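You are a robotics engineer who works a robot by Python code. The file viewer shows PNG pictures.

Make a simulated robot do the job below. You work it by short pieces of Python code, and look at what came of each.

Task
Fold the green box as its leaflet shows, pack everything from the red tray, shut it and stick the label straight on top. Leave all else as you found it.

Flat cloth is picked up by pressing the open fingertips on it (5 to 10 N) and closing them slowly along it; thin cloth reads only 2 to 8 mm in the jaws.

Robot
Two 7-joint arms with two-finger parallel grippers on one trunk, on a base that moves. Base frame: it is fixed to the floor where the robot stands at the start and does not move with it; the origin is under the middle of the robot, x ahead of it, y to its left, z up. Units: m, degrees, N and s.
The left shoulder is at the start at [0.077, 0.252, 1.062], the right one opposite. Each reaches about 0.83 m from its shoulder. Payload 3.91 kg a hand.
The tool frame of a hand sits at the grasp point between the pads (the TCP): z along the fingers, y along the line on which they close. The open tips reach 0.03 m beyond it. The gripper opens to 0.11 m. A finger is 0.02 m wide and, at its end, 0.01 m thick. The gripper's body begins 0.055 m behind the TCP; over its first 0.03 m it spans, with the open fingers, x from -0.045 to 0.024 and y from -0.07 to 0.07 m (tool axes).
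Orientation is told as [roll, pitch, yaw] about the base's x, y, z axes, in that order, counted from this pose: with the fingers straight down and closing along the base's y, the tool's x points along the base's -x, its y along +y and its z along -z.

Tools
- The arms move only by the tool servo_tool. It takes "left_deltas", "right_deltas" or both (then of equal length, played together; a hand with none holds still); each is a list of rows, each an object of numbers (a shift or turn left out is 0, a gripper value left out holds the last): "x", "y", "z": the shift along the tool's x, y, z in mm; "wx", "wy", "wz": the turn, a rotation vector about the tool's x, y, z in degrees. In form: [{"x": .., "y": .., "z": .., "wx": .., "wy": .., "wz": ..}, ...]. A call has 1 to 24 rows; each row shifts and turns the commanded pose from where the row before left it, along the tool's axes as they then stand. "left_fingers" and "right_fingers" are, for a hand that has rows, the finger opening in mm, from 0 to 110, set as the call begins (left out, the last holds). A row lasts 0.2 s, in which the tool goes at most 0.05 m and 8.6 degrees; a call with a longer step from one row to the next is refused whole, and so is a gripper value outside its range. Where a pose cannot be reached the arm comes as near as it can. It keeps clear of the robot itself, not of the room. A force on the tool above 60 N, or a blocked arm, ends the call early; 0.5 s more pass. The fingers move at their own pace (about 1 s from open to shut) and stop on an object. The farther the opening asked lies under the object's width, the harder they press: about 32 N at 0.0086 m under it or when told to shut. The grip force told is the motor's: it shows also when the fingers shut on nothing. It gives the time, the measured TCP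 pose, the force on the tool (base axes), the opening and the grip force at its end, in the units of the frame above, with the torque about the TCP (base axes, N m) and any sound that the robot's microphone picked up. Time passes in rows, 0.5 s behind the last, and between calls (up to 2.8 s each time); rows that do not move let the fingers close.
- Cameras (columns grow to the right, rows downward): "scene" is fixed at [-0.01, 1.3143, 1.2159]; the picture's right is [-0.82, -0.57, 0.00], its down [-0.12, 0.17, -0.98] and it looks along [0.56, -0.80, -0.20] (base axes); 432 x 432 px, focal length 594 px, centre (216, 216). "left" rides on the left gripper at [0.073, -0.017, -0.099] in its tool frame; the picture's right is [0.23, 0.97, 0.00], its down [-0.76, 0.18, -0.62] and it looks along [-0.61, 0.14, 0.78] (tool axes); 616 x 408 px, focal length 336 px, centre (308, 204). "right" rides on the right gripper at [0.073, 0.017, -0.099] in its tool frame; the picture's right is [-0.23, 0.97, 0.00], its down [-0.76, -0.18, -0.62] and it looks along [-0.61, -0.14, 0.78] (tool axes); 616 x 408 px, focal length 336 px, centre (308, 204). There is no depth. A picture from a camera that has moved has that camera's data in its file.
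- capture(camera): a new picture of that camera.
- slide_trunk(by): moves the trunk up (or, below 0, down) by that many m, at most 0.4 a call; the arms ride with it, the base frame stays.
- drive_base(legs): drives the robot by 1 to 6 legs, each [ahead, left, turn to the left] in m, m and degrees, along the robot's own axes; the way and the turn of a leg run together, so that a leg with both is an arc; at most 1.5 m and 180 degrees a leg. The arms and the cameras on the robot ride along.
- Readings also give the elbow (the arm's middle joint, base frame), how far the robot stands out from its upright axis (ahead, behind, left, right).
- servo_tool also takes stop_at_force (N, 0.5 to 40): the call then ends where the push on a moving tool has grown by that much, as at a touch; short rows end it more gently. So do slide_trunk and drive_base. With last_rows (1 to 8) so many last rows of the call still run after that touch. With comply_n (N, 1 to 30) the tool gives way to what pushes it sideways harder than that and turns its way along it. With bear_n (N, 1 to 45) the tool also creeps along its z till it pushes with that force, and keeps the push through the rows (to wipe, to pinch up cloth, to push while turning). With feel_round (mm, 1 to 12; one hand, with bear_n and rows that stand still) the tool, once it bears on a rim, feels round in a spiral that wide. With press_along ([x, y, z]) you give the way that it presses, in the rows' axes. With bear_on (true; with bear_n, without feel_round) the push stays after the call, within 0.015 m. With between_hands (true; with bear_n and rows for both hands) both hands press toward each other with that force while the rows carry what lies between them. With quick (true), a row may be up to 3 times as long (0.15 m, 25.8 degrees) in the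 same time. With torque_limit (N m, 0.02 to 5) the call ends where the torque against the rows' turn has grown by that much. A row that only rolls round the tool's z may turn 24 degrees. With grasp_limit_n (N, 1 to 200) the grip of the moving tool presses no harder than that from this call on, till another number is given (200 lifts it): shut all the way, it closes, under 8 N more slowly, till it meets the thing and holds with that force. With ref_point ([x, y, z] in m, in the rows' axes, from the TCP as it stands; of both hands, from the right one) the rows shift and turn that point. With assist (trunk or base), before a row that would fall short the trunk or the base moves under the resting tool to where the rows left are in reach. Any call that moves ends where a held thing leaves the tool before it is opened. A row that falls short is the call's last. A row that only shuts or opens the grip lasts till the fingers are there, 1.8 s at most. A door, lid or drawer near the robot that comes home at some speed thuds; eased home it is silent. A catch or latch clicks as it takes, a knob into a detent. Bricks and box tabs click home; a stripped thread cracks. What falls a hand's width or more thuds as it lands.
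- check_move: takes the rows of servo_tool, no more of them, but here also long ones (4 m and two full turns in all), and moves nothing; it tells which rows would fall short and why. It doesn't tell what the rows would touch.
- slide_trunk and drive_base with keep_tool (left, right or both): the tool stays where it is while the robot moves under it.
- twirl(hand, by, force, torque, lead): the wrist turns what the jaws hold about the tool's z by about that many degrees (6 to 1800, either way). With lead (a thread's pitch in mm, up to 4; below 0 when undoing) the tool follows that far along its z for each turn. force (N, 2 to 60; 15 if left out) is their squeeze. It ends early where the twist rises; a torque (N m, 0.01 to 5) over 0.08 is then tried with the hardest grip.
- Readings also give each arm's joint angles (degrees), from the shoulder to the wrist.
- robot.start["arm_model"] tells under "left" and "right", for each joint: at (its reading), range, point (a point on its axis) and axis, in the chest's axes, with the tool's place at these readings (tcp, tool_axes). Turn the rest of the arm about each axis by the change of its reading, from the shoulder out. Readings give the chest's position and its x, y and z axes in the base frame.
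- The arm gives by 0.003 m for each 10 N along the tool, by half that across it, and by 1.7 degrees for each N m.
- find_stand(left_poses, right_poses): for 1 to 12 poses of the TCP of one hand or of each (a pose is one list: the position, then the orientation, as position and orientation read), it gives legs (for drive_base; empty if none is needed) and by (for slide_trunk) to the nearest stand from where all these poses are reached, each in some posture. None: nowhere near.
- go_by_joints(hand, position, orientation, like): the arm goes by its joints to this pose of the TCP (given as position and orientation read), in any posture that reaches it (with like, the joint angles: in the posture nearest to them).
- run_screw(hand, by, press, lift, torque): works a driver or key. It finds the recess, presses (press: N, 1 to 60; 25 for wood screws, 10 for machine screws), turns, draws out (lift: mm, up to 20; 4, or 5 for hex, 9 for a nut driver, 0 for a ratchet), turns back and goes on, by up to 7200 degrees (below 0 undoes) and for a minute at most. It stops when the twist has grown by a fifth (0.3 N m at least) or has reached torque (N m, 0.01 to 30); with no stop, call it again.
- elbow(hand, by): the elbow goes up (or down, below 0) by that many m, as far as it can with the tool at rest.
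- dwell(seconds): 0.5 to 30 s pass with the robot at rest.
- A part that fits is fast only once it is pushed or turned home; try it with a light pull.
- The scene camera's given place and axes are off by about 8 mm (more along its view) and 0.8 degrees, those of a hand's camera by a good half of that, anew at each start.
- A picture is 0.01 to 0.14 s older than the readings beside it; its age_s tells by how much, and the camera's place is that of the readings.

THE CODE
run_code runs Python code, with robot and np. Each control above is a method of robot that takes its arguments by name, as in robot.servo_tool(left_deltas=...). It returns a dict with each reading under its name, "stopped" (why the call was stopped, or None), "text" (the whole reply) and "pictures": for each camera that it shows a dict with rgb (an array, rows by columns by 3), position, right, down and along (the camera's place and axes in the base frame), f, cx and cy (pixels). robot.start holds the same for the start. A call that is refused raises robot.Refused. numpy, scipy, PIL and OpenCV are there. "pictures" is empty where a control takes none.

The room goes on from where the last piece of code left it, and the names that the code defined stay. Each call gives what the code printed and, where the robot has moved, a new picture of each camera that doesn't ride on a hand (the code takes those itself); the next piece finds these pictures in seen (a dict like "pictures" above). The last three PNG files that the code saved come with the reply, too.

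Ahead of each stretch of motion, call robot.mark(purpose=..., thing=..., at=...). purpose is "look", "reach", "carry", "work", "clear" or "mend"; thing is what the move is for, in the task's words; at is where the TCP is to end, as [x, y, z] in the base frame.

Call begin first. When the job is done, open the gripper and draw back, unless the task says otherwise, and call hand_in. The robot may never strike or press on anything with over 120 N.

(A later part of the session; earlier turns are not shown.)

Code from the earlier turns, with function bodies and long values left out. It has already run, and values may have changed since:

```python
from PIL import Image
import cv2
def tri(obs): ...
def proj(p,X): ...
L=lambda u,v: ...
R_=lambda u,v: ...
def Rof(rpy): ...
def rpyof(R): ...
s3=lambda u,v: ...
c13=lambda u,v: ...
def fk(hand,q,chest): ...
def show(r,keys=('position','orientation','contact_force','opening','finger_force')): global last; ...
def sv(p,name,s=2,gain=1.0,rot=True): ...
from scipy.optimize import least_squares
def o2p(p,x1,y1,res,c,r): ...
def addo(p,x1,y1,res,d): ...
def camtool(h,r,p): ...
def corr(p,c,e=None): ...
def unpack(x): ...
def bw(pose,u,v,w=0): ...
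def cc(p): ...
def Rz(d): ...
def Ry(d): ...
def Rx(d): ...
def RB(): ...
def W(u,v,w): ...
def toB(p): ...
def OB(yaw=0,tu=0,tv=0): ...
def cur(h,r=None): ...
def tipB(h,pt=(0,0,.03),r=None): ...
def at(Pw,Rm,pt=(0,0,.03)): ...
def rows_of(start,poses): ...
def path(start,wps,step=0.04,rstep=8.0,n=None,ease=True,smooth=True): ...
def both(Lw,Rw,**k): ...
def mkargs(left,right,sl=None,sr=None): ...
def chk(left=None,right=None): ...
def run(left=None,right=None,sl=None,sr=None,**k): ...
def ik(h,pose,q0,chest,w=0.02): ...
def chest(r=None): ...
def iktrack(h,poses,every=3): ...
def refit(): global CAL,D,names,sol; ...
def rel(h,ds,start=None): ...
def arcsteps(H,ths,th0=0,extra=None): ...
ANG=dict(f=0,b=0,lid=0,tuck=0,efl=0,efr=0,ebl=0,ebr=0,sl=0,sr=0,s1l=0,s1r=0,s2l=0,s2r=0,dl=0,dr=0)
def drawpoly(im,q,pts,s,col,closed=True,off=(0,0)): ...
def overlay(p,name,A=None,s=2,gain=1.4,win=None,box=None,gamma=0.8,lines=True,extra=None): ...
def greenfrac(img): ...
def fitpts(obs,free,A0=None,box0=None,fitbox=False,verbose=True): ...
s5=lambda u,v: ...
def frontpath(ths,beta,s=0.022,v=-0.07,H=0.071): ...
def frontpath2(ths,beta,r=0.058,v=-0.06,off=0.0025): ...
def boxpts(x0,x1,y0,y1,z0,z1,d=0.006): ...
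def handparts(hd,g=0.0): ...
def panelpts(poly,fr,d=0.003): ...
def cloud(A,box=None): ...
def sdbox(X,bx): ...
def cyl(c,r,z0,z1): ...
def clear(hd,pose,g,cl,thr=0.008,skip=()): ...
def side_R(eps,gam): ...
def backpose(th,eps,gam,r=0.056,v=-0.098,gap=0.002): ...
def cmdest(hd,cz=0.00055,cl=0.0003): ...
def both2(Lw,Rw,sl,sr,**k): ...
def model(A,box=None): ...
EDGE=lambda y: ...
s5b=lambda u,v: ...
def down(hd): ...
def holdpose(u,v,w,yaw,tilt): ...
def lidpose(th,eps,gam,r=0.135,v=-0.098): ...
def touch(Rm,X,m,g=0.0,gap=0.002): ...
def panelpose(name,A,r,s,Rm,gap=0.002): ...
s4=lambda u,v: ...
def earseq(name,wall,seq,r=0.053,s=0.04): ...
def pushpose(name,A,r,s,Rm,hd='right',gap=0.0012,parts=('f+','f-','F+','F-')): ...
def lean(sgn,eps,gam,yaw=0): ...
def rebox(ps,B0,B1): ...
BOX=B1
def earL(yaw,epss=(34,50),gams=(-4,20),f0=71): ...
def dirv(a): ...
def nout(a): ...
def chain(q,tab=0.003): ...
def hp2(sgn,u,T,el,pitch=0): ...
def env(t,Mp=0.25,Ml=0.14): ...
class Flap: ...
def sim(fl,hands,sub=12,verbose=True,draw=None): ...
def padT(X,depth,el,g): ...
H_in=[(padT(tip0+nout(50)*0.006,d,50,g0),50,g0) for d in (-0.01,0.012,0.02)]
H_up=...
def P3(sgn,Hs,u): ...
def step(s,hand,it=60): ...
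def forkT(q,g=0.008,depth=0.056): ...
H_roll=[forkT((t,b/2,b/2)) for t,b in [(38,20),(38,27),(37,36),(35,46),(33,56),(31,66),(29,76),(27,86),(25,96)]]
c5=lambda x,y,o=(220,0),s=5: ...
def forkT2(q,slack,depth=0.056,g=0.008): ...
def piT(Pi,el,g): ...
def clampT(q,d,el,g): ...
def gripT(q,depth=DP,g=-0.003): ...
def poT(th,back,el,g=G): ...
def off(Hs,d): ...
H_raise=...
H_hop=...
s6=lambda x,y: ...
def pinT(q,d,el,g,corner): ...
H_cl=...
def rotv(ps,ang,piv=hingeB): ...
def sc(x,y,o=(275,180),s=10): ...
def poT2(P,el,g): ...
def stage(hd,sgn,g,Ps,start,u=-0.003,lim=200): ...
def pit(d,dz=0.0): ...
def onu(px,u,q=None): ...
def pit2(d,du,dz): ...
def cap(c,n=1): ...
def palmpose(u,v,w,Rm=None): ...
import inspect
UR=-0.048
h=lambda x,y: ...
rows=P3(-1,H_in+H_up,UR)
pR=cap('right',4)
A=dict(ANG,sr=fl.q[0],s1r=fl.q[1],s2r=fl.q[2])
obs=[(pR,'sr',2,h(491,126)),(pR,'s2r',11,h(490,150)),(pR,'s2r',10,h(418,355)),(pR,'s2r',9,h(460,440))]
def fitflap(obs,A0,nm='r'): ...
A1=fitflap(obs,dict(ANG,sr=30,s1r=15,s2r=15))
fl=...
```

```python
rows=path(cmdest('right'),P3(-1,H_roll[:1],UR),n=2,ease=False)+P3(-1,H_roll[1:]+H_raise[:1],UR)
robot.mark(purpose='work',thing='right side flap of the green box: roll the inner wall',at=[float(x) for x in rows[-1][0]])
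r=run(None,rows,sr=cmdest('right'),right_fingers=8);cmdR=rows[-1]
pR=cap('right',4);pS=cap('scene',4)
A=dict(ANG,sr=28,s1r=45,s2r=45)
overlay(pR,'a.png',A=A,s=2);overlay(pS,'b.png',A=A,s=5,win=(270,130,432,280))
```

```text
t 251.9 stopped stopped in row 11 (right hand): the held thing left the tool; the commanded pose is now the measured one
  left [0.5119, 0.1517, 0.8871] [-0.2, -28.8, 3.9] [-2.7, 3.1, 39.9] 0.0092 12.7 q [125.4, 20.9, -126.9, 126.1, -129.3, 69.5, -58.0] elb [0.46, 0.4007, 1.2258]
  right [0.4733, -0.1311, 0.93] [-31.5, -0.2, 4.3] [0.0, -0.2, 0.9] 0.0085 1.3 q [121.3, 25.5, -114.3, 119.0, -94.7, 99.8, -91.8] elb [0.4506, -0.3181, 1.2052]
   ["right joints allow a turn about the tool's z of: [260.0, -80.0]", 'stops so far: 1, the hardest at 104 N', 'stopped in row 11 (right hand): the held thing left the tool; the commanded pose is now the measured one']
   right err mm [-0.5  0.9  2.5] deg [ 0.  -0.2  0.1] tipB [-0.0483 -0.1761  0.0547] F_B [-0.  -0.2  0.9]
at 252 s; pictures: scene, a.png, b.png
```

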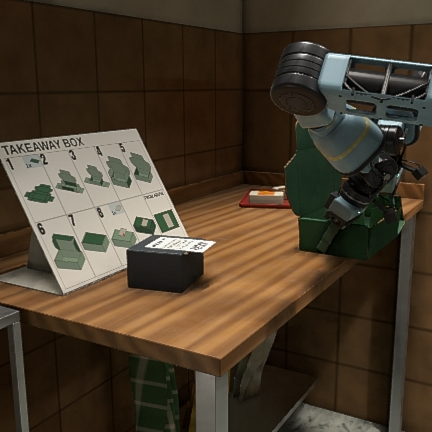

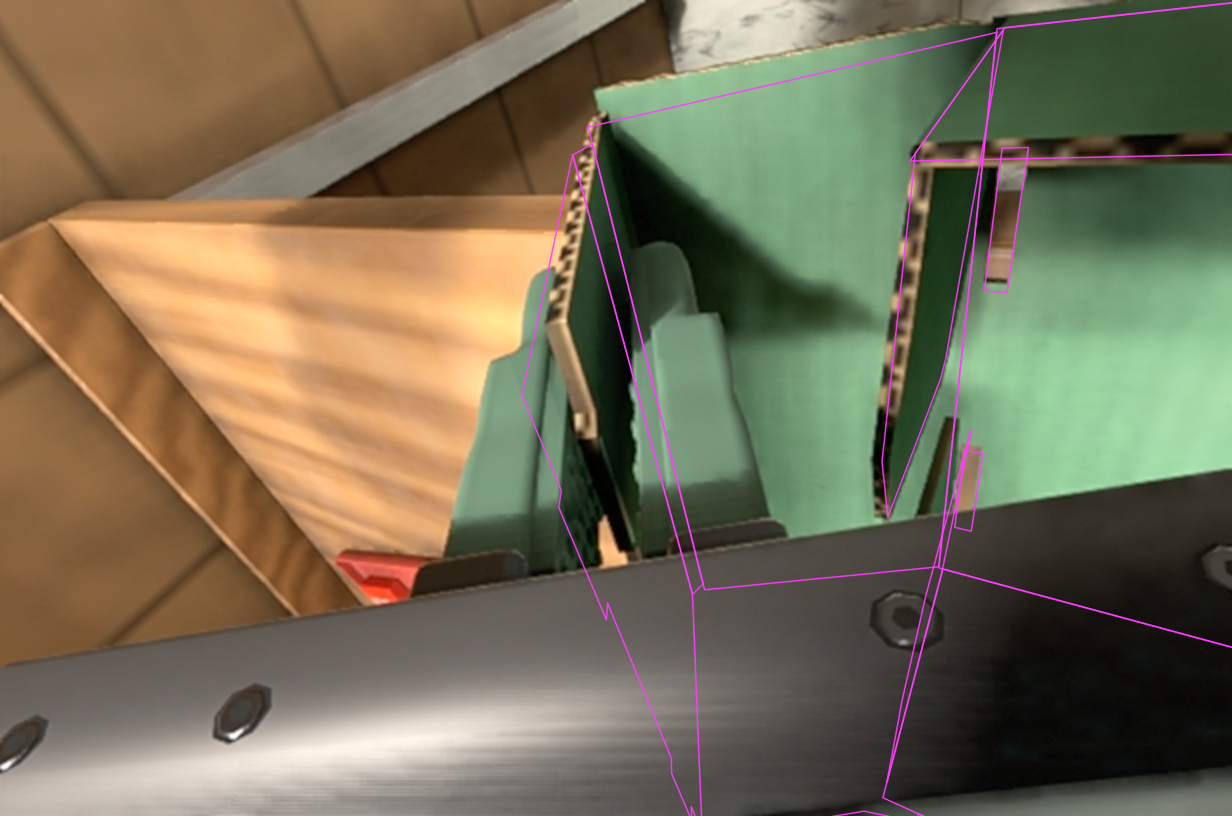

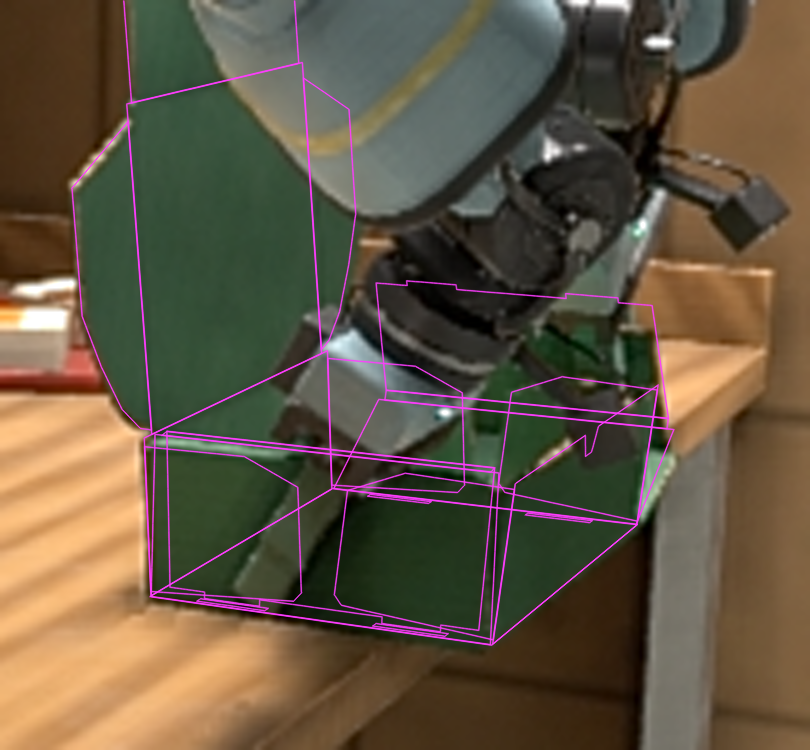

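```python
obs=[(pR,'sr',2,h(597,92)),(pR,'s2r',11,h(600,118)),(pR,'s2r',10,h(556,320)),(pR,'s2r',9,h(587,412)),(pR,'sr',3,h(992,22)),(pR,'slot-1-1',0,h(1007,280)),(pR,'slot-1-1',1,h(988,280))]
def fitflap2(obs,A0,nm='r',box0=None):
    box0=np.array(BOX if box0 is None else box0)
    def un(x):
        A=dict(A0);A.update({'s'+nm:x[0],'s1'+nm:x[1]/2,'s2'+nm:x[1]/2});b=box0.copy();b[:2]+=x[2:4]*0.001;return A,b
    def f(x):
        A,b=un(x);M,F=model(A,b)
        return np.concatenate([proj(cc(p),M[k][i])-uv for p,k,i,uv in obs]+[x[2:4]*0.3])
    s=least_squares(f,[A0['s'+nm],A0['s1'+nm]+A0['s2'+nm],0,0],loss='soft_l1');print(np.round(s.x,1),np.round(f(s.x),1))
    return un(s.x)
A1,B1=fitflap2(obs,dict(ANG,sr=28,s1r=45,s2r=45))
overlay(pR,'a.png',A=A1,box=B1,s=2)
q=(A1['sr'],A1['s1r'],A1['s2r']);P=chain(q);T=np.array([0.1761,0.0547]);print(P,(P[3]-T)@dirv(121.5),(P[3]-T)@nout(121.5),(P[2]-T)@nout(121.5))
```

```text
[ 18.1 101.6  -2.2  -0.1] [-0.4  1.9 -9.7  2.  -0.5 -2.1  0.3 -0.2  3.6 -1.6  1.   2.1 -0.9  1.4 -0.7 -0. ]
[[0.1195 0.0008]
 [0.1906 0.024 ]
 [0.1925 0.0289]
 [0.1556 0.0936]] 0.043922035789782155 0.0028265297435693957 0.0005247000993933548
at 252 s; pictures: a.png
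```

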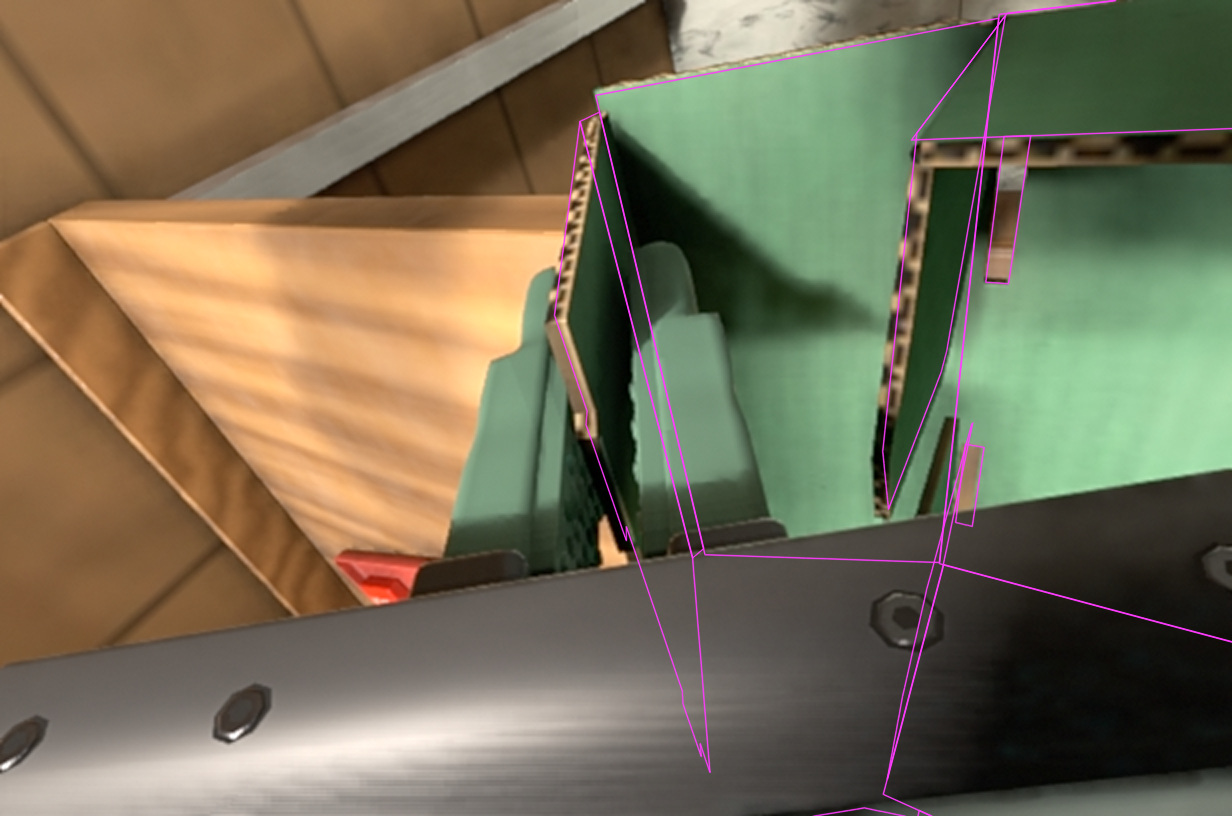

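```python
BOX[0]-=0.0015
dep=0.044
Hr=[gripT((th,el-th-s2,s2),dep) for th,el,s2 in [(19,121,15),(24,120,15),(34,118,14),(46,116,12),(58,115,10),(69,114,8),(79,114,6),(85,114,5),(88,114,5)]]
print([(np.round(T,4).tolist(),el) for T,el,g in Hr])
UR2=float(tipB('right')[0]);print(UR2)
rows=P3(-1,Hr,UR2)
cl=cloud(dict(ANG,sr=60,s1r=40,s2r=10));cl={k:v for k,v in cl.items() if k not in('sr','s1r','s2r')}
print([clear('right',ps,0.003,cl,thr=0.006) for ps in rows])
robot.mark(purpose='work',thing='right side wall of the green box: raise it',at=[float(x) for x in rows[-1][0]])
r=run(None,[cur('right')],right_fingers=0,grasp_limit_n=12)
```

```text
[([0.1731, 0.0563], 121), ([0.1712, 0.0627], 120), ([0.1659, 0.0747], 118), ([0.1568, 0.0871], 116), ([0.1449, 0.0969], 115), ([0.1324, 0.1035], 114), ([0.1197, 0.1071], 114), ([0.1119, 0.1081], 114), ([0.108, 0.1084], 114)]
-0.04684048138904129
[[], [], [], [], [], [], [], [], []]
t 252.6 stopped None
  left [0.5119, 0.1519, 0.887] [-0.4, -28.8, 4.2] [-1.9, 1.5, 38.8] 0.0092 12.1 q [125.4, 21.0, -126.9, 126.2, -129.4, 69.4, -57.9] elb [0.4569, 0.3988, 1.2252]
  right [0.4743, -0.129, 0.929] [-31.2, -0.4, 4.1] [0.9, 3.8, -0.4] 0.0027 31.9 q [121.2, 25.4, -114.2, 119.0, -94.7, 99.6, -91.5] elb [0.4501, -0.3182, 1.2052]
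   ["right joints allow a turn about the tool's z of: [260.0, -80.0]", 'stops so far: 1, the hardest at 104 N']
   right err mm [ 1.2  2.  -1. ] deg [ 0.3 -0.2 -0.2] tipB [-0.0457 -0.174   0.0536] F_B [ 1.2  3.7 -0.4]
at 253 s; pictures: scene
```

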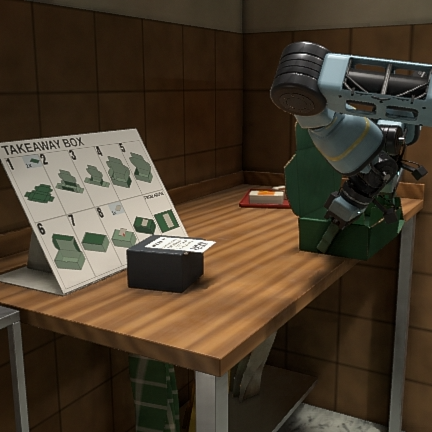

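```python
Hr=[gripT((th,el-th-s2,s2),dep) for th,el,s2 in [(23,120,15),(33,118,14),(45,116,12),(57,115,10),(68,114,8),(78,114,6),(84,114,5),(87,114,5)]]
Hr=[(T+np.array([0.001,-0.0005-0.0002*i]),el,g) for i,(T,el,g) in enumerate(Hr)]
rows=P3(-1,Hr,-0.0465)
r=run(None,rows,sr=cmdest('right'));cmdR=rows[-1]
pR=cap('right',4);pS=cap('scene',4)
A=dict(ANG,sr=88,s1r=21,s2r=5)
overlay(pR,'a.png',A=A,s=2);overlay(pS,'b.png',A=A,s=5,win=(270,130,432,280))
```

```text
t 254.5 stopped None
  left [0.5119, 0.1518, 0.887] [-0.8, -28.8, 3.9] [-4.2, 3.7, 38.5] 0.0092 11.8 q [125.4, 21.2, -127.0, 126.3, -129.7, 69.1, -58.0] elb [0.46, 0.4008, 1.2238]
  right [0.4684, -0.071, 0.9832] [-24.6, 0.0, 4.3] [1.9, -1.2, -1.2] 0.0029 13.6 q [124.4, 21.0, -104.8, 117.0, -85.3, 100.4, -90.6] elb [0.4529, -0.294, 1.2291]
   ["right joints allow a turn about the tool's z of: [260.0, -80.0]", 'stops so far: 1, the hardest at 104 N']
   right err mm [-0.9 -2.1 -0.3] deg [-0.6 -0.   0.1] tipB [-0.0474 -0.1127  0.1062] F_B [ 1.8 -1.3 -1.2]
at 255 s; pictures: scene, a.png, b.png
```

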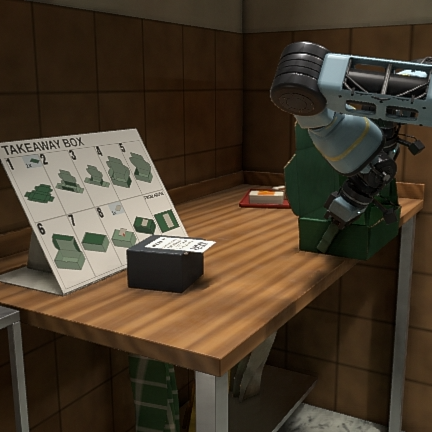

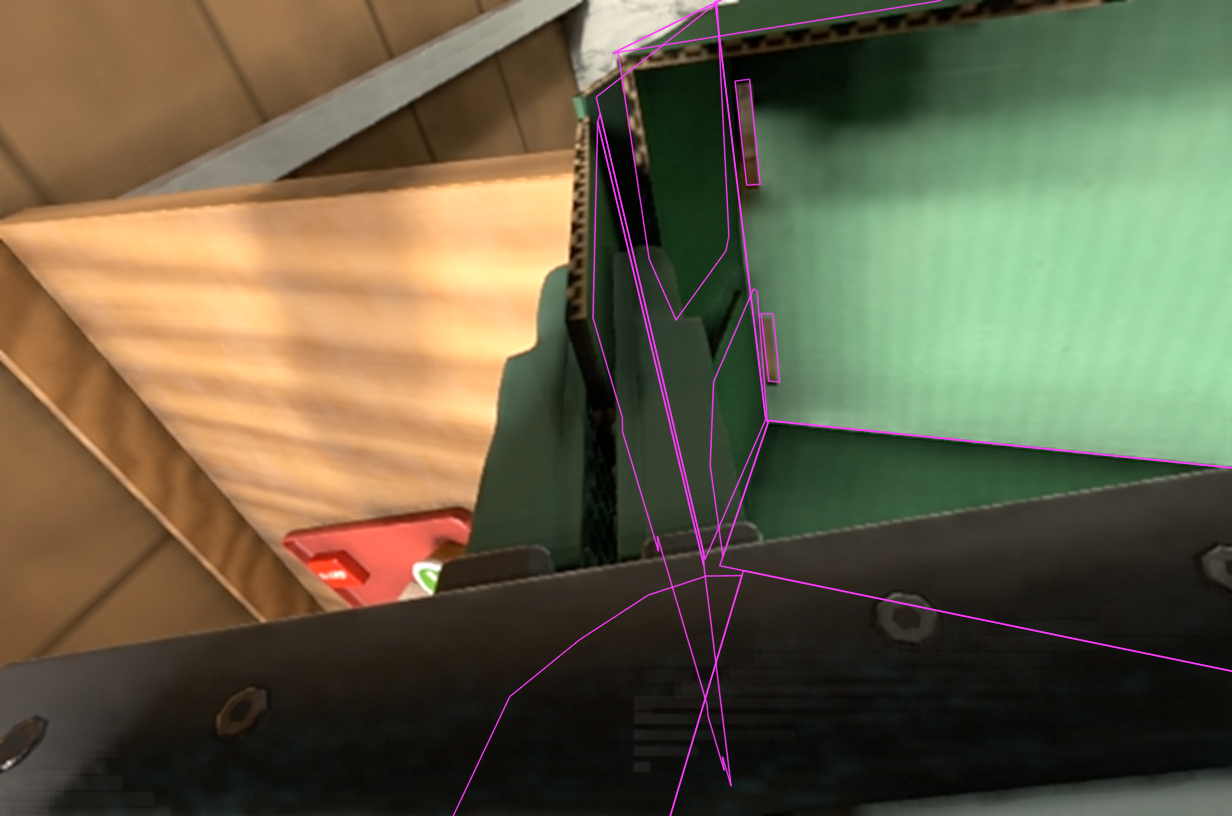

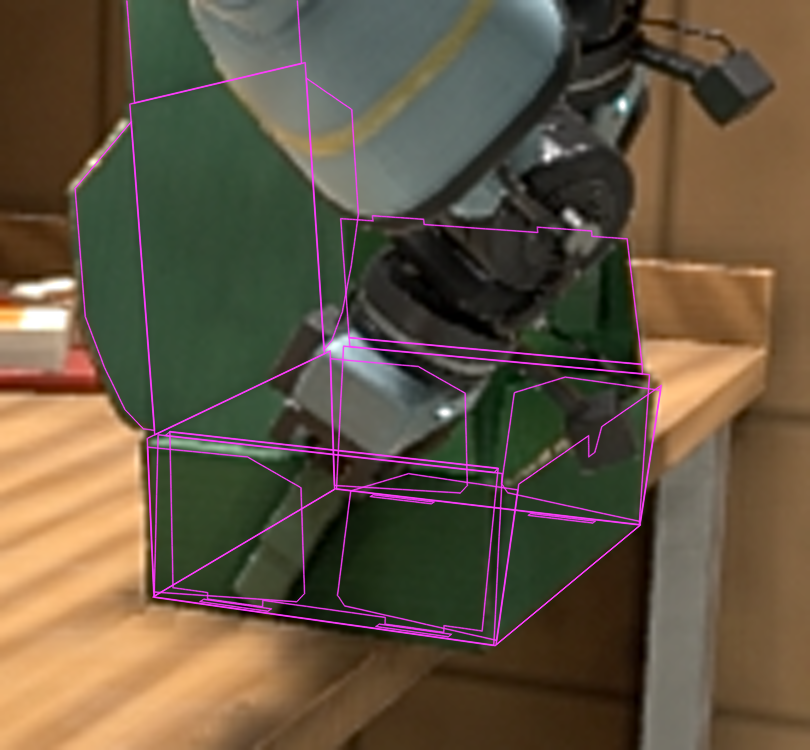

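```python
import math
RT=(0.1222,0.0015);LK=(0.0725,0.006,0.0705);RC=0.0015
def ch3(q):
    P=[RT];a=0
    for i in range(3):
        a+=math.radians(q[i]);P.append((P[-1][0]+LK[i]*math.cos(a),P[-1][1]+LK[i]*math.sin(a)))
    return P
class Fold:
    def __init__(s,q,mx,hand,mup=0.9,we=0.0735,ve=0.1192,mue=0.43,ms=1.0):
        s.q=list(map(float,q));s.mx=list(map(float,mx));s.hand=(hand[0][0],hand[0][1],hand[1],hand[2]);s.d=[0,0];s.g=hand[2]
        s.e=[ve,we];s.e0=[ve,we];s.S={};s.mup=mup;s.mue=mue;s.qf=list(s.q);s.v=[0]*8;s.ms=ms;s.F={};s.prev=None
    def Mh(s,i):
        t=s.q[i];m=s.mx[i]=max(s.mx[i],t);ev=0.25*m/13 if m<13 else 0.14+0.11*math.exp(-(m-13)/22)
        tp=0.57*(m-13) if m>13 else 0;M=ev*(t-tp)/(m-tp) if m>0.1 else 0.25*t/13
        s.qf[i]=min(max(s.qf[i],t-1),t+1)
        return (M+0.02*(t-s.qf[i]))*s.ms
    def tick(s,Tv,Tw,el,gc,lim):
        K=8000.;P=ch3(s.q);Tv+=s.d[0];Tw+=s.d[1];g=s.g
        ca,sa=math.cos(math.radians(el)),math.sin(math.radians(el));n=(sa,-ca)
        tq=[-s.Mh(i) for i in range(3)];Fh=[0,0];Fg=0;Fe=[0,0];cs=[]
        now=(list(s.q),Tv,Tw,el,g,list(s.e));pv=s.prev or now;s.prev=now
        for sg in (1,-1):
            lo,hi=(g/2,g/2+.0105) if sg>0 else (-g/2-.0105,-g/2)
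            for j in (1,2,3):
                x=(P[j][0]-Tv)*ca+(P[j][1]-Tw)*sa;y=(P[j][0]-Tv)*n[0]+(P[j][1]-Tw)*n[1]
                if x<-RC or y<lo-RC or y>hi+RC: continue
                dx=min(x,0);dy=y-min(max(y,lo),hi);D=math.hypot(dx,dy)
                if 1e-9<D<RC: cs.append((('f',sg,'p',j),j-1,P[j],((dx*ca+dy*n[0])/D,(dx*sa+dy*n[1])/D),RC-D,sg))
            for ci,y in enumerate((lo,hi)):
                C=(Tv+n[0]*y,Tw+n[1]*y)
                for j in range(3):
                    ex,ey=(P[j+1][0]-P[j][0])/LK[j],(P[j+1][1]-P[j][1])/LK[j];t=(C[0]-P[j][0])*ex+(C[1]-P[j][1])*ey;dd=-(C[0]-P[j][0])*ey+(C[1]-P[j][1])*ex
                    if 0<t<LK[j] and abs(dd)<RC: sd=1 if dd>0 else -1;cs.append((('f',sg,ci,j),j,C,(ey*sd,-ex*sd),RC-abs(dd),sg))
        C=(s.e[0],s.e[1]-RC)
        for j in range(3):
            ex,ey=(P[j+1][0]-P[j][0])/LK[j],(P[j+1][1]-P[j][1])/LK[j];t=min(max((C[0]-P[j][0])*ex+(C[1]-P[j][1])*ey,0),LK[j])
            X=(P[j][0]+ex*t,P[j][1]+ey*t);D=math.hypot(X[0]-C[0],X[1]-C[1])
            if D<2*RC-0.0002 and (t>0 or j==0): cs.append((('e',j),j,((X[0]+C[0])/2,(X[1]+C[1])/2),((X[0]-C[0])/D,(X[1]-C[1])/D),2*RC-0.0002-D,0))
        S={};s.F={}
        for key,j,X,nn,pen,sg in cs:
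            N=K*pen*(1 if sg else 4);tt=(-nn[1],nn[0]);vx=vy=0
            for i in range(j+1):
                w=math.radians(s.q[i]-pv[0][i]);vx-=w*(X[1]-P[i][1]);vy+=w*(X[0]-P[i][0])
            if sg:
                w=math.radians(el-pv[3]);hx=Tv-pv[1]-w*(X[1]-Tw)+sg*n[0]*(g-pv[4])/2;hy=Tw-pv[2]+w*(X[0]-Tv)+sg*n[1]*(g-pv[4])/2
                mu=s.mup if -sg*(nn[0]*n[0]+nn[1]*n[1])>0.85 else s.mue
            else: hx=s.e[0]-pv[5][0];hy=s.e[1]-pv[5][1];mu=0.55
            f=s.S.get(key,0)+K*((hx-vx)*tt[0]+(hy-vy)*tt[1]);f=min(max(f,-mu*N),mu*N);S[key]=f
            F=(N*nn[0]+f*tt[0],N*nn[1]+f*tt[1]);s.F[key]=F
            for i in range(j+1): tq[i]+=(X[0]-P[i][0])*F[1]-(X[1]-P[i][1])*F[0]
            if sg: Fh[0]-=F[0];Fh[1]-=F[1];Fg-=sg*(F[0]*n[0]+F[1]*n[1])/2
            else: Fe[0]-=F[0];Fe[1]-=F[1]
        s.S=S;s.Fh=Fh;s.Fg=Fg
        if sum(s.q)>200 and P[3][1]-0.003<0.003 and P[3][0]<0.113:
            Fz=K*(0.006-P[3][1]);s.F['floor']=(0,Fz)
            for i in range(3): tq[i]+=(P[3][0]-P[i][0])*Fz
        if s.q[0]<0: tq[0]-=0.5*s.q[0]
        Fm=min(max(3700*(g-gc),-lim),lim)
        e0=s.e0;e0[0]=min(max(e0[0],s.e[0]-0.002),s.e[0]+0.002)
        Fe[0]-=1500*(s.e[0]-e0[0]);Fe[1]+=min(3000*(e0[1]-s.e[1]),10)+(30000*(0.0700-s.e[1]) if s.e[1]<0.07 else 0)
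        # root/tip masses chosen per mode for stable relaxation
        acc=[math.degrees(tq[0])/900,0,0,(Fh[0]-s.d[0]/0.0003)/6e4,(Fh[1]-s.d[1]/0.0005)/6e4,(Fg-Fm)/6e4,Fe[0]/2e5,Fe[1]/2e5]
        # absolute link angles as coordinates
        ta=[tq[0]-tq[1],tq[1]-tq[2],tq[2]];aa=[math.degrees(ta[0])/900,math.degrees(ta[1])/9,math.degrees(ta[2])/500]
        acc[:3]=[aa[0],aa[1]-aa[0],aa[2]-aa[1]]
        s.v=[0.93*v+a for v,a in zip(s.v,acc)];s.v[5]=min(max(s.v[5],-s.gs),s.gs)
        for i in range(3): s.q[i]+=s.v[i]
        s.d[0]+=s.v[3];s.d[1]+=s.v[4];s.g+=s.v[5];s.e[0]+=s.v[6];s.e[1]+=s.v[7]
    def go(s,Hs,g=None,lim=32,n=1500,verbose=True,fr=None,hold=1):
        s.gs=0.11*0.2/n;g=s.hand[3] if g is None else g
        for T,el,_ in [((s.hand[0],s.hand[1]),s.hand[2],0)]*(1 if abs(g-s.hand[3])>1e-6 else 0)+list(Hs)+[Hs[-1]]*hold:
            h0=s.hand;mq=0
            for k in range(1,n+1):
                t=k/n;s.tick(h0[0]+(T[0]-h0[0])*t,h0[1]+(T[1]-h0[1])*t,h0[2]+(el-h0[2])*t,g,lim);mq=max(mq,s.q[0])
            s.hand=(T[0],T[1],el,g);P=ch3(s.q);Tm=np.array(T)+s.d
            if fr is not None: fr.append((np.array(P),Tm,el,s.g,tuple(s.e)))
            if verbose: print('T',np.round(Tm*1000),'el %.0f g %.0f q'%(el,s.g*1000),np.round(s.q),'phi %.0f mq %.0f'%(sum(s.q),mq),'dep %.0f'%((np.array(P[3])-Tm)@dirv(el)*1000),'ear',np.round(np.array(s.e)*1000,1),'Fh',np.round(s.Fh,1),'Fg %.0f'%s.Fg,[''.join(map(str,k)) for k in s.F])
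        return s
def drawf(fr,name,nc=7):
    im=np.full((((len(fr)-1)//nc+1)*260,nc*260,3),255,np.uint8)
    for i,(P,T,el,g,e) in enumerate(fr):
        o=np.array([i%nc*260,i//nc*260]);px=lambda X:np.int32(o+np.stack([np.array(X)[...,0]*1000-5,245-np.array(X)[...,1]*1000],-1))
        cv2.polylines(im,[px([[0.01,0],[.26,0]])],False,(150,150,150));cv2.polylines(im,[px([[.1192,0],e])],False,(0,0,255),2)
        cv2.polylines(im,[px(P)],False,(0,140,0),2);a=dirv(el);n=nout(el)
        for y0,y1,x0,x1 in ((g/2,g/2+.0105,0,.085),(-g/2-.0105,-g/2,0,.085),(-.07,.07,.085,.1)):
            cv2.polylines(im,[px([T+n*y0+a*x0,T+n*y1+a*x0,T+n*y1+a*x1,T+n*y0+a*x1])],True,(200,0,0))
        cv2.putText(im,str(i),tuple(map(int,o+[5,20])),0,0.6,(0,0,0))
    Image.fromarray(im).save(name)
import time
t0=time.time();fr=[]
f=Fold((45,44,2),(87,92,12),H_hop[-1]);f.go(H_cl,fr=fr);drawf(fr,'a.png');print(time.time()-t0)
```

```text
T [198.  74.] el 43 g 50 q [45. 45.  1.] phi 91 mq 45 dep 19 ear [119.2  73.5] Fh [0.3 0.1] Fg -0 ['f-102']
T [181.  69.] el 41 g 50 q [53. 50.  2.] phi 105 mq 53 dep 16 ear [119.2  73.5] Fh [1.  0.8] Fg -0 ['f-102']
T [162.  70.] el 40 g 50 q [61. 59.  2.] phi 122 mq 61 dep 4 ear [119.2  73.5] Fh [1.2 1.6] Fg 0 ['f-102']
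T [143.  72.] el 40 g 50 q [72. 58.  2.] phi 132 mq 72 dep -3 ear [119.2  73.5] Fh [1.5 0.6] Fg -0 ['f-112']
T [125.  74.] el 43 g 50 q [83. 58.  2.] phi 143 mq 83 dep -9 ear [119.2  73.5] Fh [1.6 0.9] Fg -0 ['f-112']
T [111.  75.] el 48 g 50 q [90. 59.  2.] phi 151 mq 90 dep -11 ear [119.2  73.5] Fh [1.5 1.2] Fg -0 ['f-112']
T [105.  73.] el 55 g 50 q [91. 68.  3.] phi 162 mq 91 dep -12 ear [118.7  73.5] Fh [1.7 1.9] Fg -0 ['f-112', 'e0']
T [103.  70.] el 63 g 50 q [91. 76.  4.] phi 172 mq 91 dep -12 ear [118.5  73.3] Fh [1.7 2.7] Fg -0 ['f-112', 'e0', 'e1']
T [102.  67.] el 71 g 50 q [91. 84.  6.] phi 181 mq 91 dep -13 ear [118.3  73. ] Fh [1.5 3.5] Fg -0 ['f-112', 'e0', 'e1']
T [103.  62.] el 78 g 50 q [91. 93.  7.] phi 191 mq 91 dep -14 ear [118.4  72.7] Fh [1.  4.5] Fg -0 ['f-112', 'e0', 'e1']
T [104.  58.] el 83 g 50 q [ 91. 101.   7.] phi 199 mq 91 dep -15 ear [118.7  72.4] Fh [0.4 4.7] Fg 0 ['f-112', 'e0', 'e1']
T [104.  58.] el 83 g 50 q [ 91. 101.   7.] phi 199 mq 91 dep -15 ear [118.7  72.4] Fh [0.3 4.6] Fg 0 ['f-112', 'e0', 'e1']
1.847224473953247
at 255 s; pictures: a.png
```

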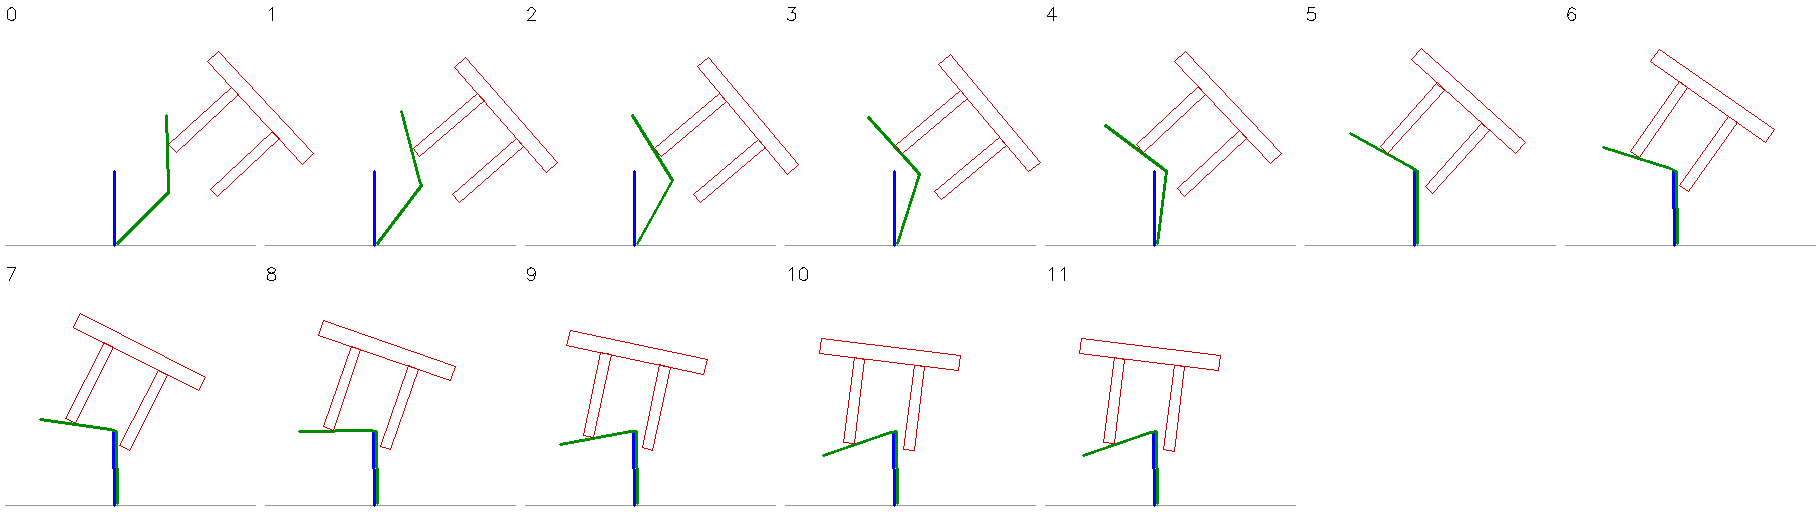

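```python
def hookT(phi,el,wo,th=89.5,s2=None):
    "outer pad tip on the outer face at height wo, inner pad on the wall's edge"
    s2=(phi-th)*0.1 if s2 is None else s2
    P=np.array(ch3((th,phi-th-s2,s2)));O=np.array([RT[0]+RC+(wo-RT[1])/np.tan(np.radians(th)),wo])
    g=(O-P[3])@nout(el)+RC;T=O-g/2*nout(el)
    return (T,el,g),(P[3]-T)@dirv(el)
for phi,el,wo in [(135,50,.060),(145,58,.060),(155,66,.06),(165,74,.06),(175,82,.06),(185,88,.056),(195,90,.045),(205,90,.033),(215,90,.022),(225,90,.014)]:
    H,d=hookT(phi,el,wo);print(phi,el,np.round(H[0],4),round(H[2],4),round(d,4))
S0=(np.array([0.1127,0.1062]),114.6,0.003)
G1=0.100
Hround=[poT2(P,el,G1) for P,el in [((0.166,0.122),107),((0.176,0.112),99),((0.183,0.098),91),((0.185,0.082),83),((0.182,0.066),75),((0.172,0.054),67),((0.156,0.053),59),((0.140,0.057),53),((0.128,0.060),50)]]
print([np.round(H[0],3) for H in Hround])
fr=[];f=Fold((86,24,5),(87,92,12),S0);f.go(Hround,g=G1,fr=fr);drawf(fr,'a.png')
```

```text
135 50 [0.0906 0.0882] 0.0877 0.017
145 58 [0.0876 0.0829] 0.0864 0.0157
155 66 [0.0854 0.0773] 0.0849 0.0142
165 74 [0.0843 0.0715] 0.0831 0.0125
175 82 [0.084  0.0656] 0.0812 0.0106
185 88 [0.0845 0.0574] 0.0794 0.0096
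195 90 [0.0857 0.045 ] 0.0768 0.0103
205 90 [0.0878 0.033 ] 0.0724 0.0098
215 90 [0.091 0.022] 0.0658 0.0093
225 90 [0.0951 0.014 ] 0.0574 0.007
[array([0.118, 0.107]), array([0.127, 0.104]), array([0.133, 0.097]), array([0.135, 0.088]), array([0.134, 0.079]), array([0.126, 0.074]), array([0.113, 0.079]), array([0.1  , 0.087]), array([0.09 , 0.092])]
T [113. 106.] el 115 g 25 q [71. 47.  0.] phi 119 mq 86 dep 30 ear [119.2  73.5] Fh [ 0.6 -0.1] Fg 0 ['f102']
T [118. 107.] el 107 g 47 q [62. 47. -0.] phi 109 mq 71 dep 26 ear [119.2  73.5] Fh [ 0.3 -0.1] Fg 0 ['f102']
T [127. 104.] el 99 g 69 q [52. 46. -0.] phi 98 mq 62 dep 26 ear [119.2  73.5] Fh [0. 0.] Fg 0 ['f1p3']
T [133.  97.] el 91 g 91 q [49. 46. -0.] phi 94 mq 52 dep 35 ear [119.2  73.5] Fh [0 0] Fg 0 []
T [135.  88.] el 83 g 100 q [48. 46. -0.] phi 94 mq 49 dep 47 ear [119.2  73.5] Fh [0 0] Fg 0 []
T [134.  79.] el 75 g 100 q [48. 46. -0.] phi 94 mq 48 dep 59 ear [119.2  73.5] Fh [0 0] Fg 0 []
T [126.  74.] el 67 g 100 q [48. 46. -0.] phi 94 mq 48 dep 69 ear [119.2  73.5] Fh [0 0] Fg 0 []
T [114.  79.] el 59 g 100 q [58. 46. -1.] phi 103 mq 58 dep 65 ear [119.2  73.5] Fh [1.5 0.3] Fg 1 ['f1p1']
T [101.  88.] el 53 g 100 q [73. 46. -1.] phi 118 mq 73 dep 44 ear [119.2  73.5] Fh [2.9 1.3] Fg 1 ['f100']
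T [91. 92.] el 50 g 100 q [85. 46. -1.] phi 130 mq 85 dep 24 ear [119.2  73.5] Fh [2.9 0.3] Fg 1 ['f100']
T [91. 92.] el 50 g 100 q [85. 46. -0.] phi 130 mq 85 dep 23 ear [119.2  73.5] Fh [2.7 0.3] Fg 1 ['f100']
at 255 s; pictures: a.png
```

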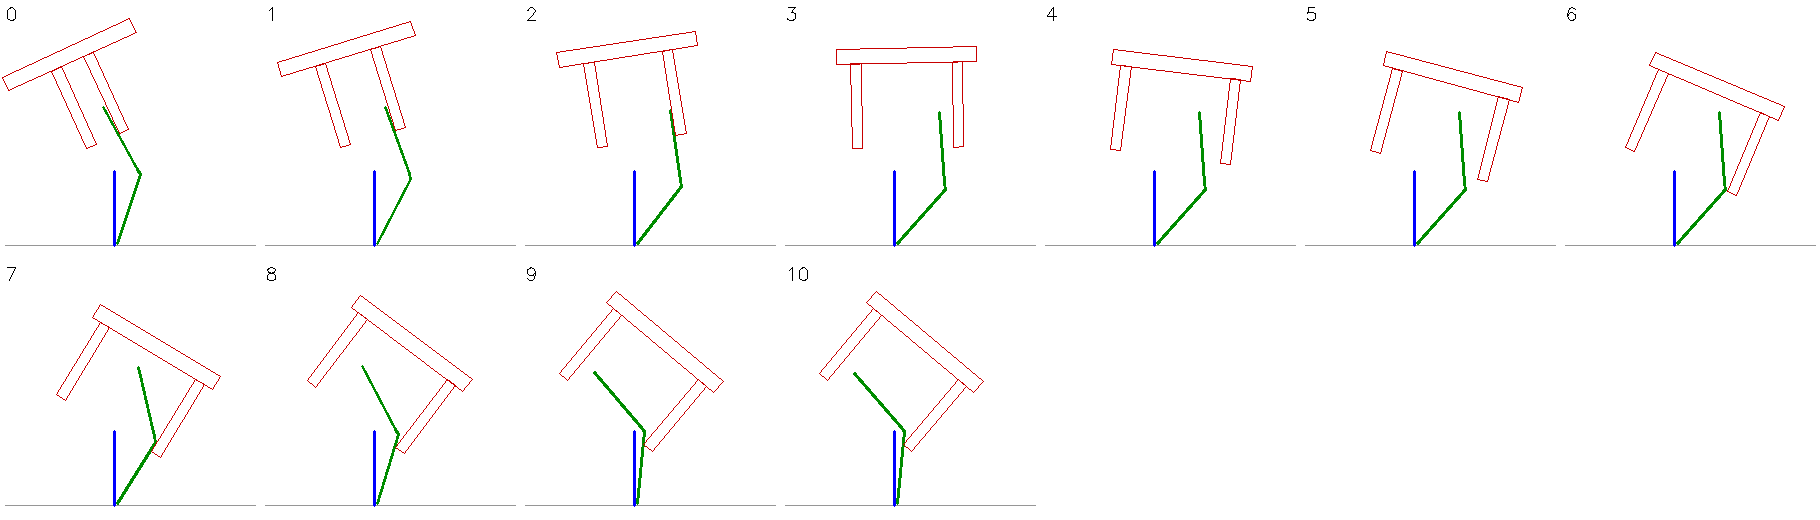

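```python
import copy
Hround=[poT2(P,el,G1) for P,el in [((0.166,0.122),107),((0.176,0.112),99),((0.183,0.098),91),((0.186,0.082),83),((0.184,0.066),75),((0.174,0.052),67),((0.158,0.050),59),((0.142,0.053),52),((0.131,0.055),48)]]
def plan2(th=88.5):
    H2=[hookT(phi,el,wo,th)[0] for phi,el,wo in [(137,50,.059),(146,58,.059),(155,66,.059),(164,74,.059),(173,81,.058),(183,87,.055),(193,89,.045),(203,90,.033)]]
    H3=[hookT(phi,el,wo,th+.5)[0] for phi,el,wo in [(213,90,.023),(224,90,.014)]]
    return H2,H3
H2,H3=plan2()
print([(np.round(T,4).tolist(),el,round(g,4)) for T,el,g in H2+H3])
for mup,ms,dT,we in [(0.9,1,(0,0),0.0735),(0.6,1.3,(0.002,0.003),0.0735),(1.5,1,(-0.002,-0.003),0.071)]:
    print('---',mup,ms,dT)
    fr=[];f=Fold((86,24,5),(87,92,12),S0,mup=mup,ms=ms,we=we);f.go(off(Hround,dT),g=G1,verbose=False)
    f.go(off(H2,dT),g=0.068,lim=12,fr=fr)
    f.go(off(H3,dT),g=0.052,lim=12,fr=fr)
    if mup==0.9: drawf(fr,'a.png')
```

```text
[([0.0914, 0.0874], 50, np.float64(0.0883)), ([0.0884, 0.082], 58, np.float64(0.0868)), ([0.0864, 0.0763], 66, np.float64(0.085)), ([0.0852, 0.0705], 74, np.float64(0.0831)), ([0.0849, 0.0644], 81, np.float64(0.0815)), ([0.0854, 0.0571], 87, np.float64(0.0796)), ([0.0863, 0.0457], 89, np.float64(0.0771)), ([0.0882, 0.033], 90, np.float64(0.0727)), ([0.0906, 0.023], 90, np.float64(0.0669)), ([0.095, 0.014], 90, np.float64(0.0578))]
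--- 0.9 1 (0, 0)
T [94. 87.] el 48 g 78 q [82. 47. -0.] phi 128 mq 86 dep 28 ear [119.2  73.5] Fh [ 2.  -2.7] Fg 2 ['f1p1', 'f110']
T [92. 86.] el 50 g 76 q [83. 47. -0.] phi 130 mq 83 dep 28 ear [119.2  73.5] Fh [ 3.1 -2.7] Fg 12 ['f1p1', 'f110', 'f-1p3']
T [90. 81.] el 58 g 72 q [83. 54.  1.] phi 138 mq 84 dep 29 ear [119.2  73.5] Fh [ 3.8 -1.6] Fg 12 ['f110', 'f-1p3']
T [86. 76.] el 66 g 68 q [52. 53.  0.] phi 105 mq 83 dep 76 ear [119.2  73.5] Fh [ 0.1 -0.2] Fg 0 ['f1p3']
T [85. 70.] el 74 g 68 q [56. 53.  1.] phi 110 mq 56 dep 75 ear [119.2  73.5] Fh [ 0.4 -0.7] Fg 0 ['f1p3']
T [85. 64.] el 81 g 68 q [59. 54.  1.] phi 114 mq 59 dep 75 ear [119.2  73.5] Fh [ 0.6 -0.3] Fg 0 ['f1p3']
T [86. 57.] el 87 g 68 q [60. 57.  2.] phi 119 mq 60 dep 76 ear [119.2  73.5] Fh [0.6 0.5] Fg 0 ['f1p3']
T [86. 46.] el 89 g 68 q [60. 58.  2.] phi 120 mq 60 dep 86 ear [119.2  73.5] Fh [0.6 0.5] Fg 0 ['f1p3']
T [88. 33.] el 90 g 68 q [60. 58.  2.] phi 120 mq 60 dep 98 ear [119.2  73.5] Fh [0.6 0.5] Fg 0 ['f1p3']
T [88. 33.] el 90 g 68 q [60. 58.  2.] phi 120 mq 60 dep 98 ear [119.2  73.5] Fh [0.6 0.5] Fg 0 ['f1p3']
T [88. 33.] el 90 g 52 q [64. 58.  2.] phi 123 mq 64 dep 98 ear [119.2  73.5] Fh [0.7 0.3] Fg 0 ['f1p3']
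T [91. 23.] el 90 g 52 q [63. 58.  2.] phi 122 mq 64 dep 108 ear [119.2  73.5] Fh [0.5 0.4] Fg 0 ['f1p3']
T [94. 17.] el 90 g 52 q [60. 59.  2.] phi 121 mq 63 dep 113 ear [119.2  73.5] Fh [-3.4  5.7] Fg -2 ['f1p3', 'f110']
T [94. 17.] el 90 g 52 q [60. 59.  2.] phi 121 mq 60 dep 113 ear [119.2  73.5] Fh [-3.4  5.7] Fg -2 ['f1p3', 'f110']
--- 0.6 1.3 (0.002, 0.003)
T [96. 90.] el 48 g 78 q [82. 47. -0.] phi 128 mq 85 dep 24 ear [119.2  73.5] Fh [ 2.1 -2. ] Fg 1 ['f1p1']
T [93. 90.] el 50 g 68 q [51. 49.  0.] phi 100 mq 82 dep 72 ear [119.2  73.5] Fh [0 0] Fg 0 []
T [90. 85.] el 58 g 68 q [49. 49.  0.] phi 98 mq 51 dep 76 ear [119.2  73.5] Fh [ 0.1 -0.3] Fg 0 ['f1p3']
T [88. 79.] el 66 g 68 q [53. 49.  0.] phi 103 mq 53 dep 75 ear [119.2  73.5] Fh [ 0.4 -0.6] Fg 0 ['f1p3']
T [87. 73.] el 74 g 68 q [57. 50.  0.] phi 107 mq 57 dep 74 ear [119.2  73.5] Fh [ 0.6 -0.7] Fg 0 ['f1p3']
T [87. 67.] el 81 g 68 q [60. 51.  1.] phi 111 mq 60 dep 74 ear [119.2  73.5] Fh [ 0.8 -0.1] Fg 0 ['f1p3']
T [88. 60.] el 87 g 68 q [60. 55.  1.] phi 117 mq 60 dep 74 ear [119.2  73.5] Fh [0.8 0.4] Fg 0 ['f1p3']
T [89. 49.] el 89 g 68 q [60. 56.  1.] phi 118 mq 60 dep 84 ear [119.2  73.5] Fh [0.8 0.5] Fg 0 ['f1p3']
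T [90. 36.] el 90 g 68 q [60. 56.  1.] phi 117 mq 60 dep 96 ear [119.2  73.5] Fh [0.7 0.4] Fg 0 ['f1p3']
T [90. 36.] el 90 g 68 q [60. 56.  1.] phi 117 mq 60 dep 96 ear [119.2  73.5] Fh [0.8 0.4] Fg 0 ['f1p3']
T [90. 36.] el 90 g 52 q [64. 56.  1.] phi 121 mq 64 dep 96 ear [119.2  73.5] Fh [0.9 0.2] Fg 0 ['f1p3']
T [93. 26.] el 90 g 52 q [63. 56.  1.] phi 120 mq 64 dep 106 ear [119.2  73.5] Fh [0.6 0.4] Fg 0 ['f1p3']
T [96. 20.] el 90 g 52 q [60. 58.  2.] phi 120 mq 63 dep 111 ear [119.2  73.5] Fh [-3.4  6. ] Fg -2 ['f1p3', 'f110']
T [96. 20.] el 90 g 52 q [60. 58.  2.] phi 120 mq 60 dep 111 ear [119.2  73.5] Fh [-3.4  5.9] Fg -2 ['f1p3', 'f110']
--- 1.5 1 (-0.002, -0.003)
T [93. 85.] el 48 g 78 q [82. 46. -0.] phi 128 mq 87 dep 31 ear [119.2  71. ] Fh [ 4.1 -0.9] Fg 6 ['f110', 'f-1p3']
T [91. 84.] el 50 g 77 q [83. 46. -0.] phi 129 mq 83 dep 31 ear [119.2  71. ] Fh [ 5.2 -0.5] Fg 12 ['f1p1', 'f110', 'f-1p3']
T [87. 79.] el 58 g 75 q [85. 51.  1.] phi 137 mq 85 dep 31 ear [119.2  71. ] Fh [1.9 0.1] Fg 12 ['f1p1', 'f110', 'f-1p3']
T [85. 73.] el 66 g 70 q [85. 56.  1.] phi 142 mq 85 dep 37 ear [119.2  71. ] Fh [ 0.6 -0.1] Fg 6 ['f1p2', 'f110', 'f-1p3']
T [83. 67.] el 74 g 68 q [56. 55.  1.] phi 112 mq 85 dep 77 ear [119.2  71. ] Fh [0 0] Fg 0 []
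T [83. 61.] el 81 g 68 q [58. 56.  1.] phi 116 mq 58 dep 77 ear [119.2  71. ] Fh [ 0.6 -0.1] Fg 0 ['f1p3']
T [84. 54.] el 87 g 68 q [59. 59.  2.] phi 121 mq 59 dep 77 ear [119.2  71. ] Fh [0.6 0.7] Fg 0 ['f1p3']
T [84. 43.] el 89 g 68 q [59. 61.  2.] phi 122 mq 59 dep 86 ear [119.2  71. ] Fh [0.6 0.8] Fg 0 ['f1p3']
T [86. 30.] el 90 g 68 q [59. 61.  2.] phi 122 mq 59 dep 98 ear [119.2  71. ] Fh [0.5 0.8] Fg 0 ['f1p3']
T [86. 30.] el 90 g 68 q [59. 61.  2.] phi 122 mq 59 dep 98 ear [119.2  71. ] Fh [0.5 0.8] Fg 0 ['f1p3']
T [86. 30.] el 90 g 52 q [63. 61.  2.] phi 126 mq 63 dep 98 ear [119.2  71. ] Fh [0.6 0.5] Fg 0 ['f1p3']
T [89. 20.] el 90 g 52 q [62. 60.  2.] phi 124 mq 63 dep 108 ear [119.2  71. ] Fh [0.4 0.7] Fg 0 ['f1p3']
T [92. 14.] el 90 g 52 q [60. 61.  2.] phi 123 mq 62 dep 115 ear [119.2  71. ] Fh [-3.   5.5] Fg -2 ['f1p3', 'f110']
T [92. 14.] el 90 g 52 q [60. 61.  2.] phi 123 mq 60 dep 115 ear [119.2  71. ] Fh [-3.   5.5] Fg -2 ['f1p3', 'f110']
at 255 s; pictures: a.png
```

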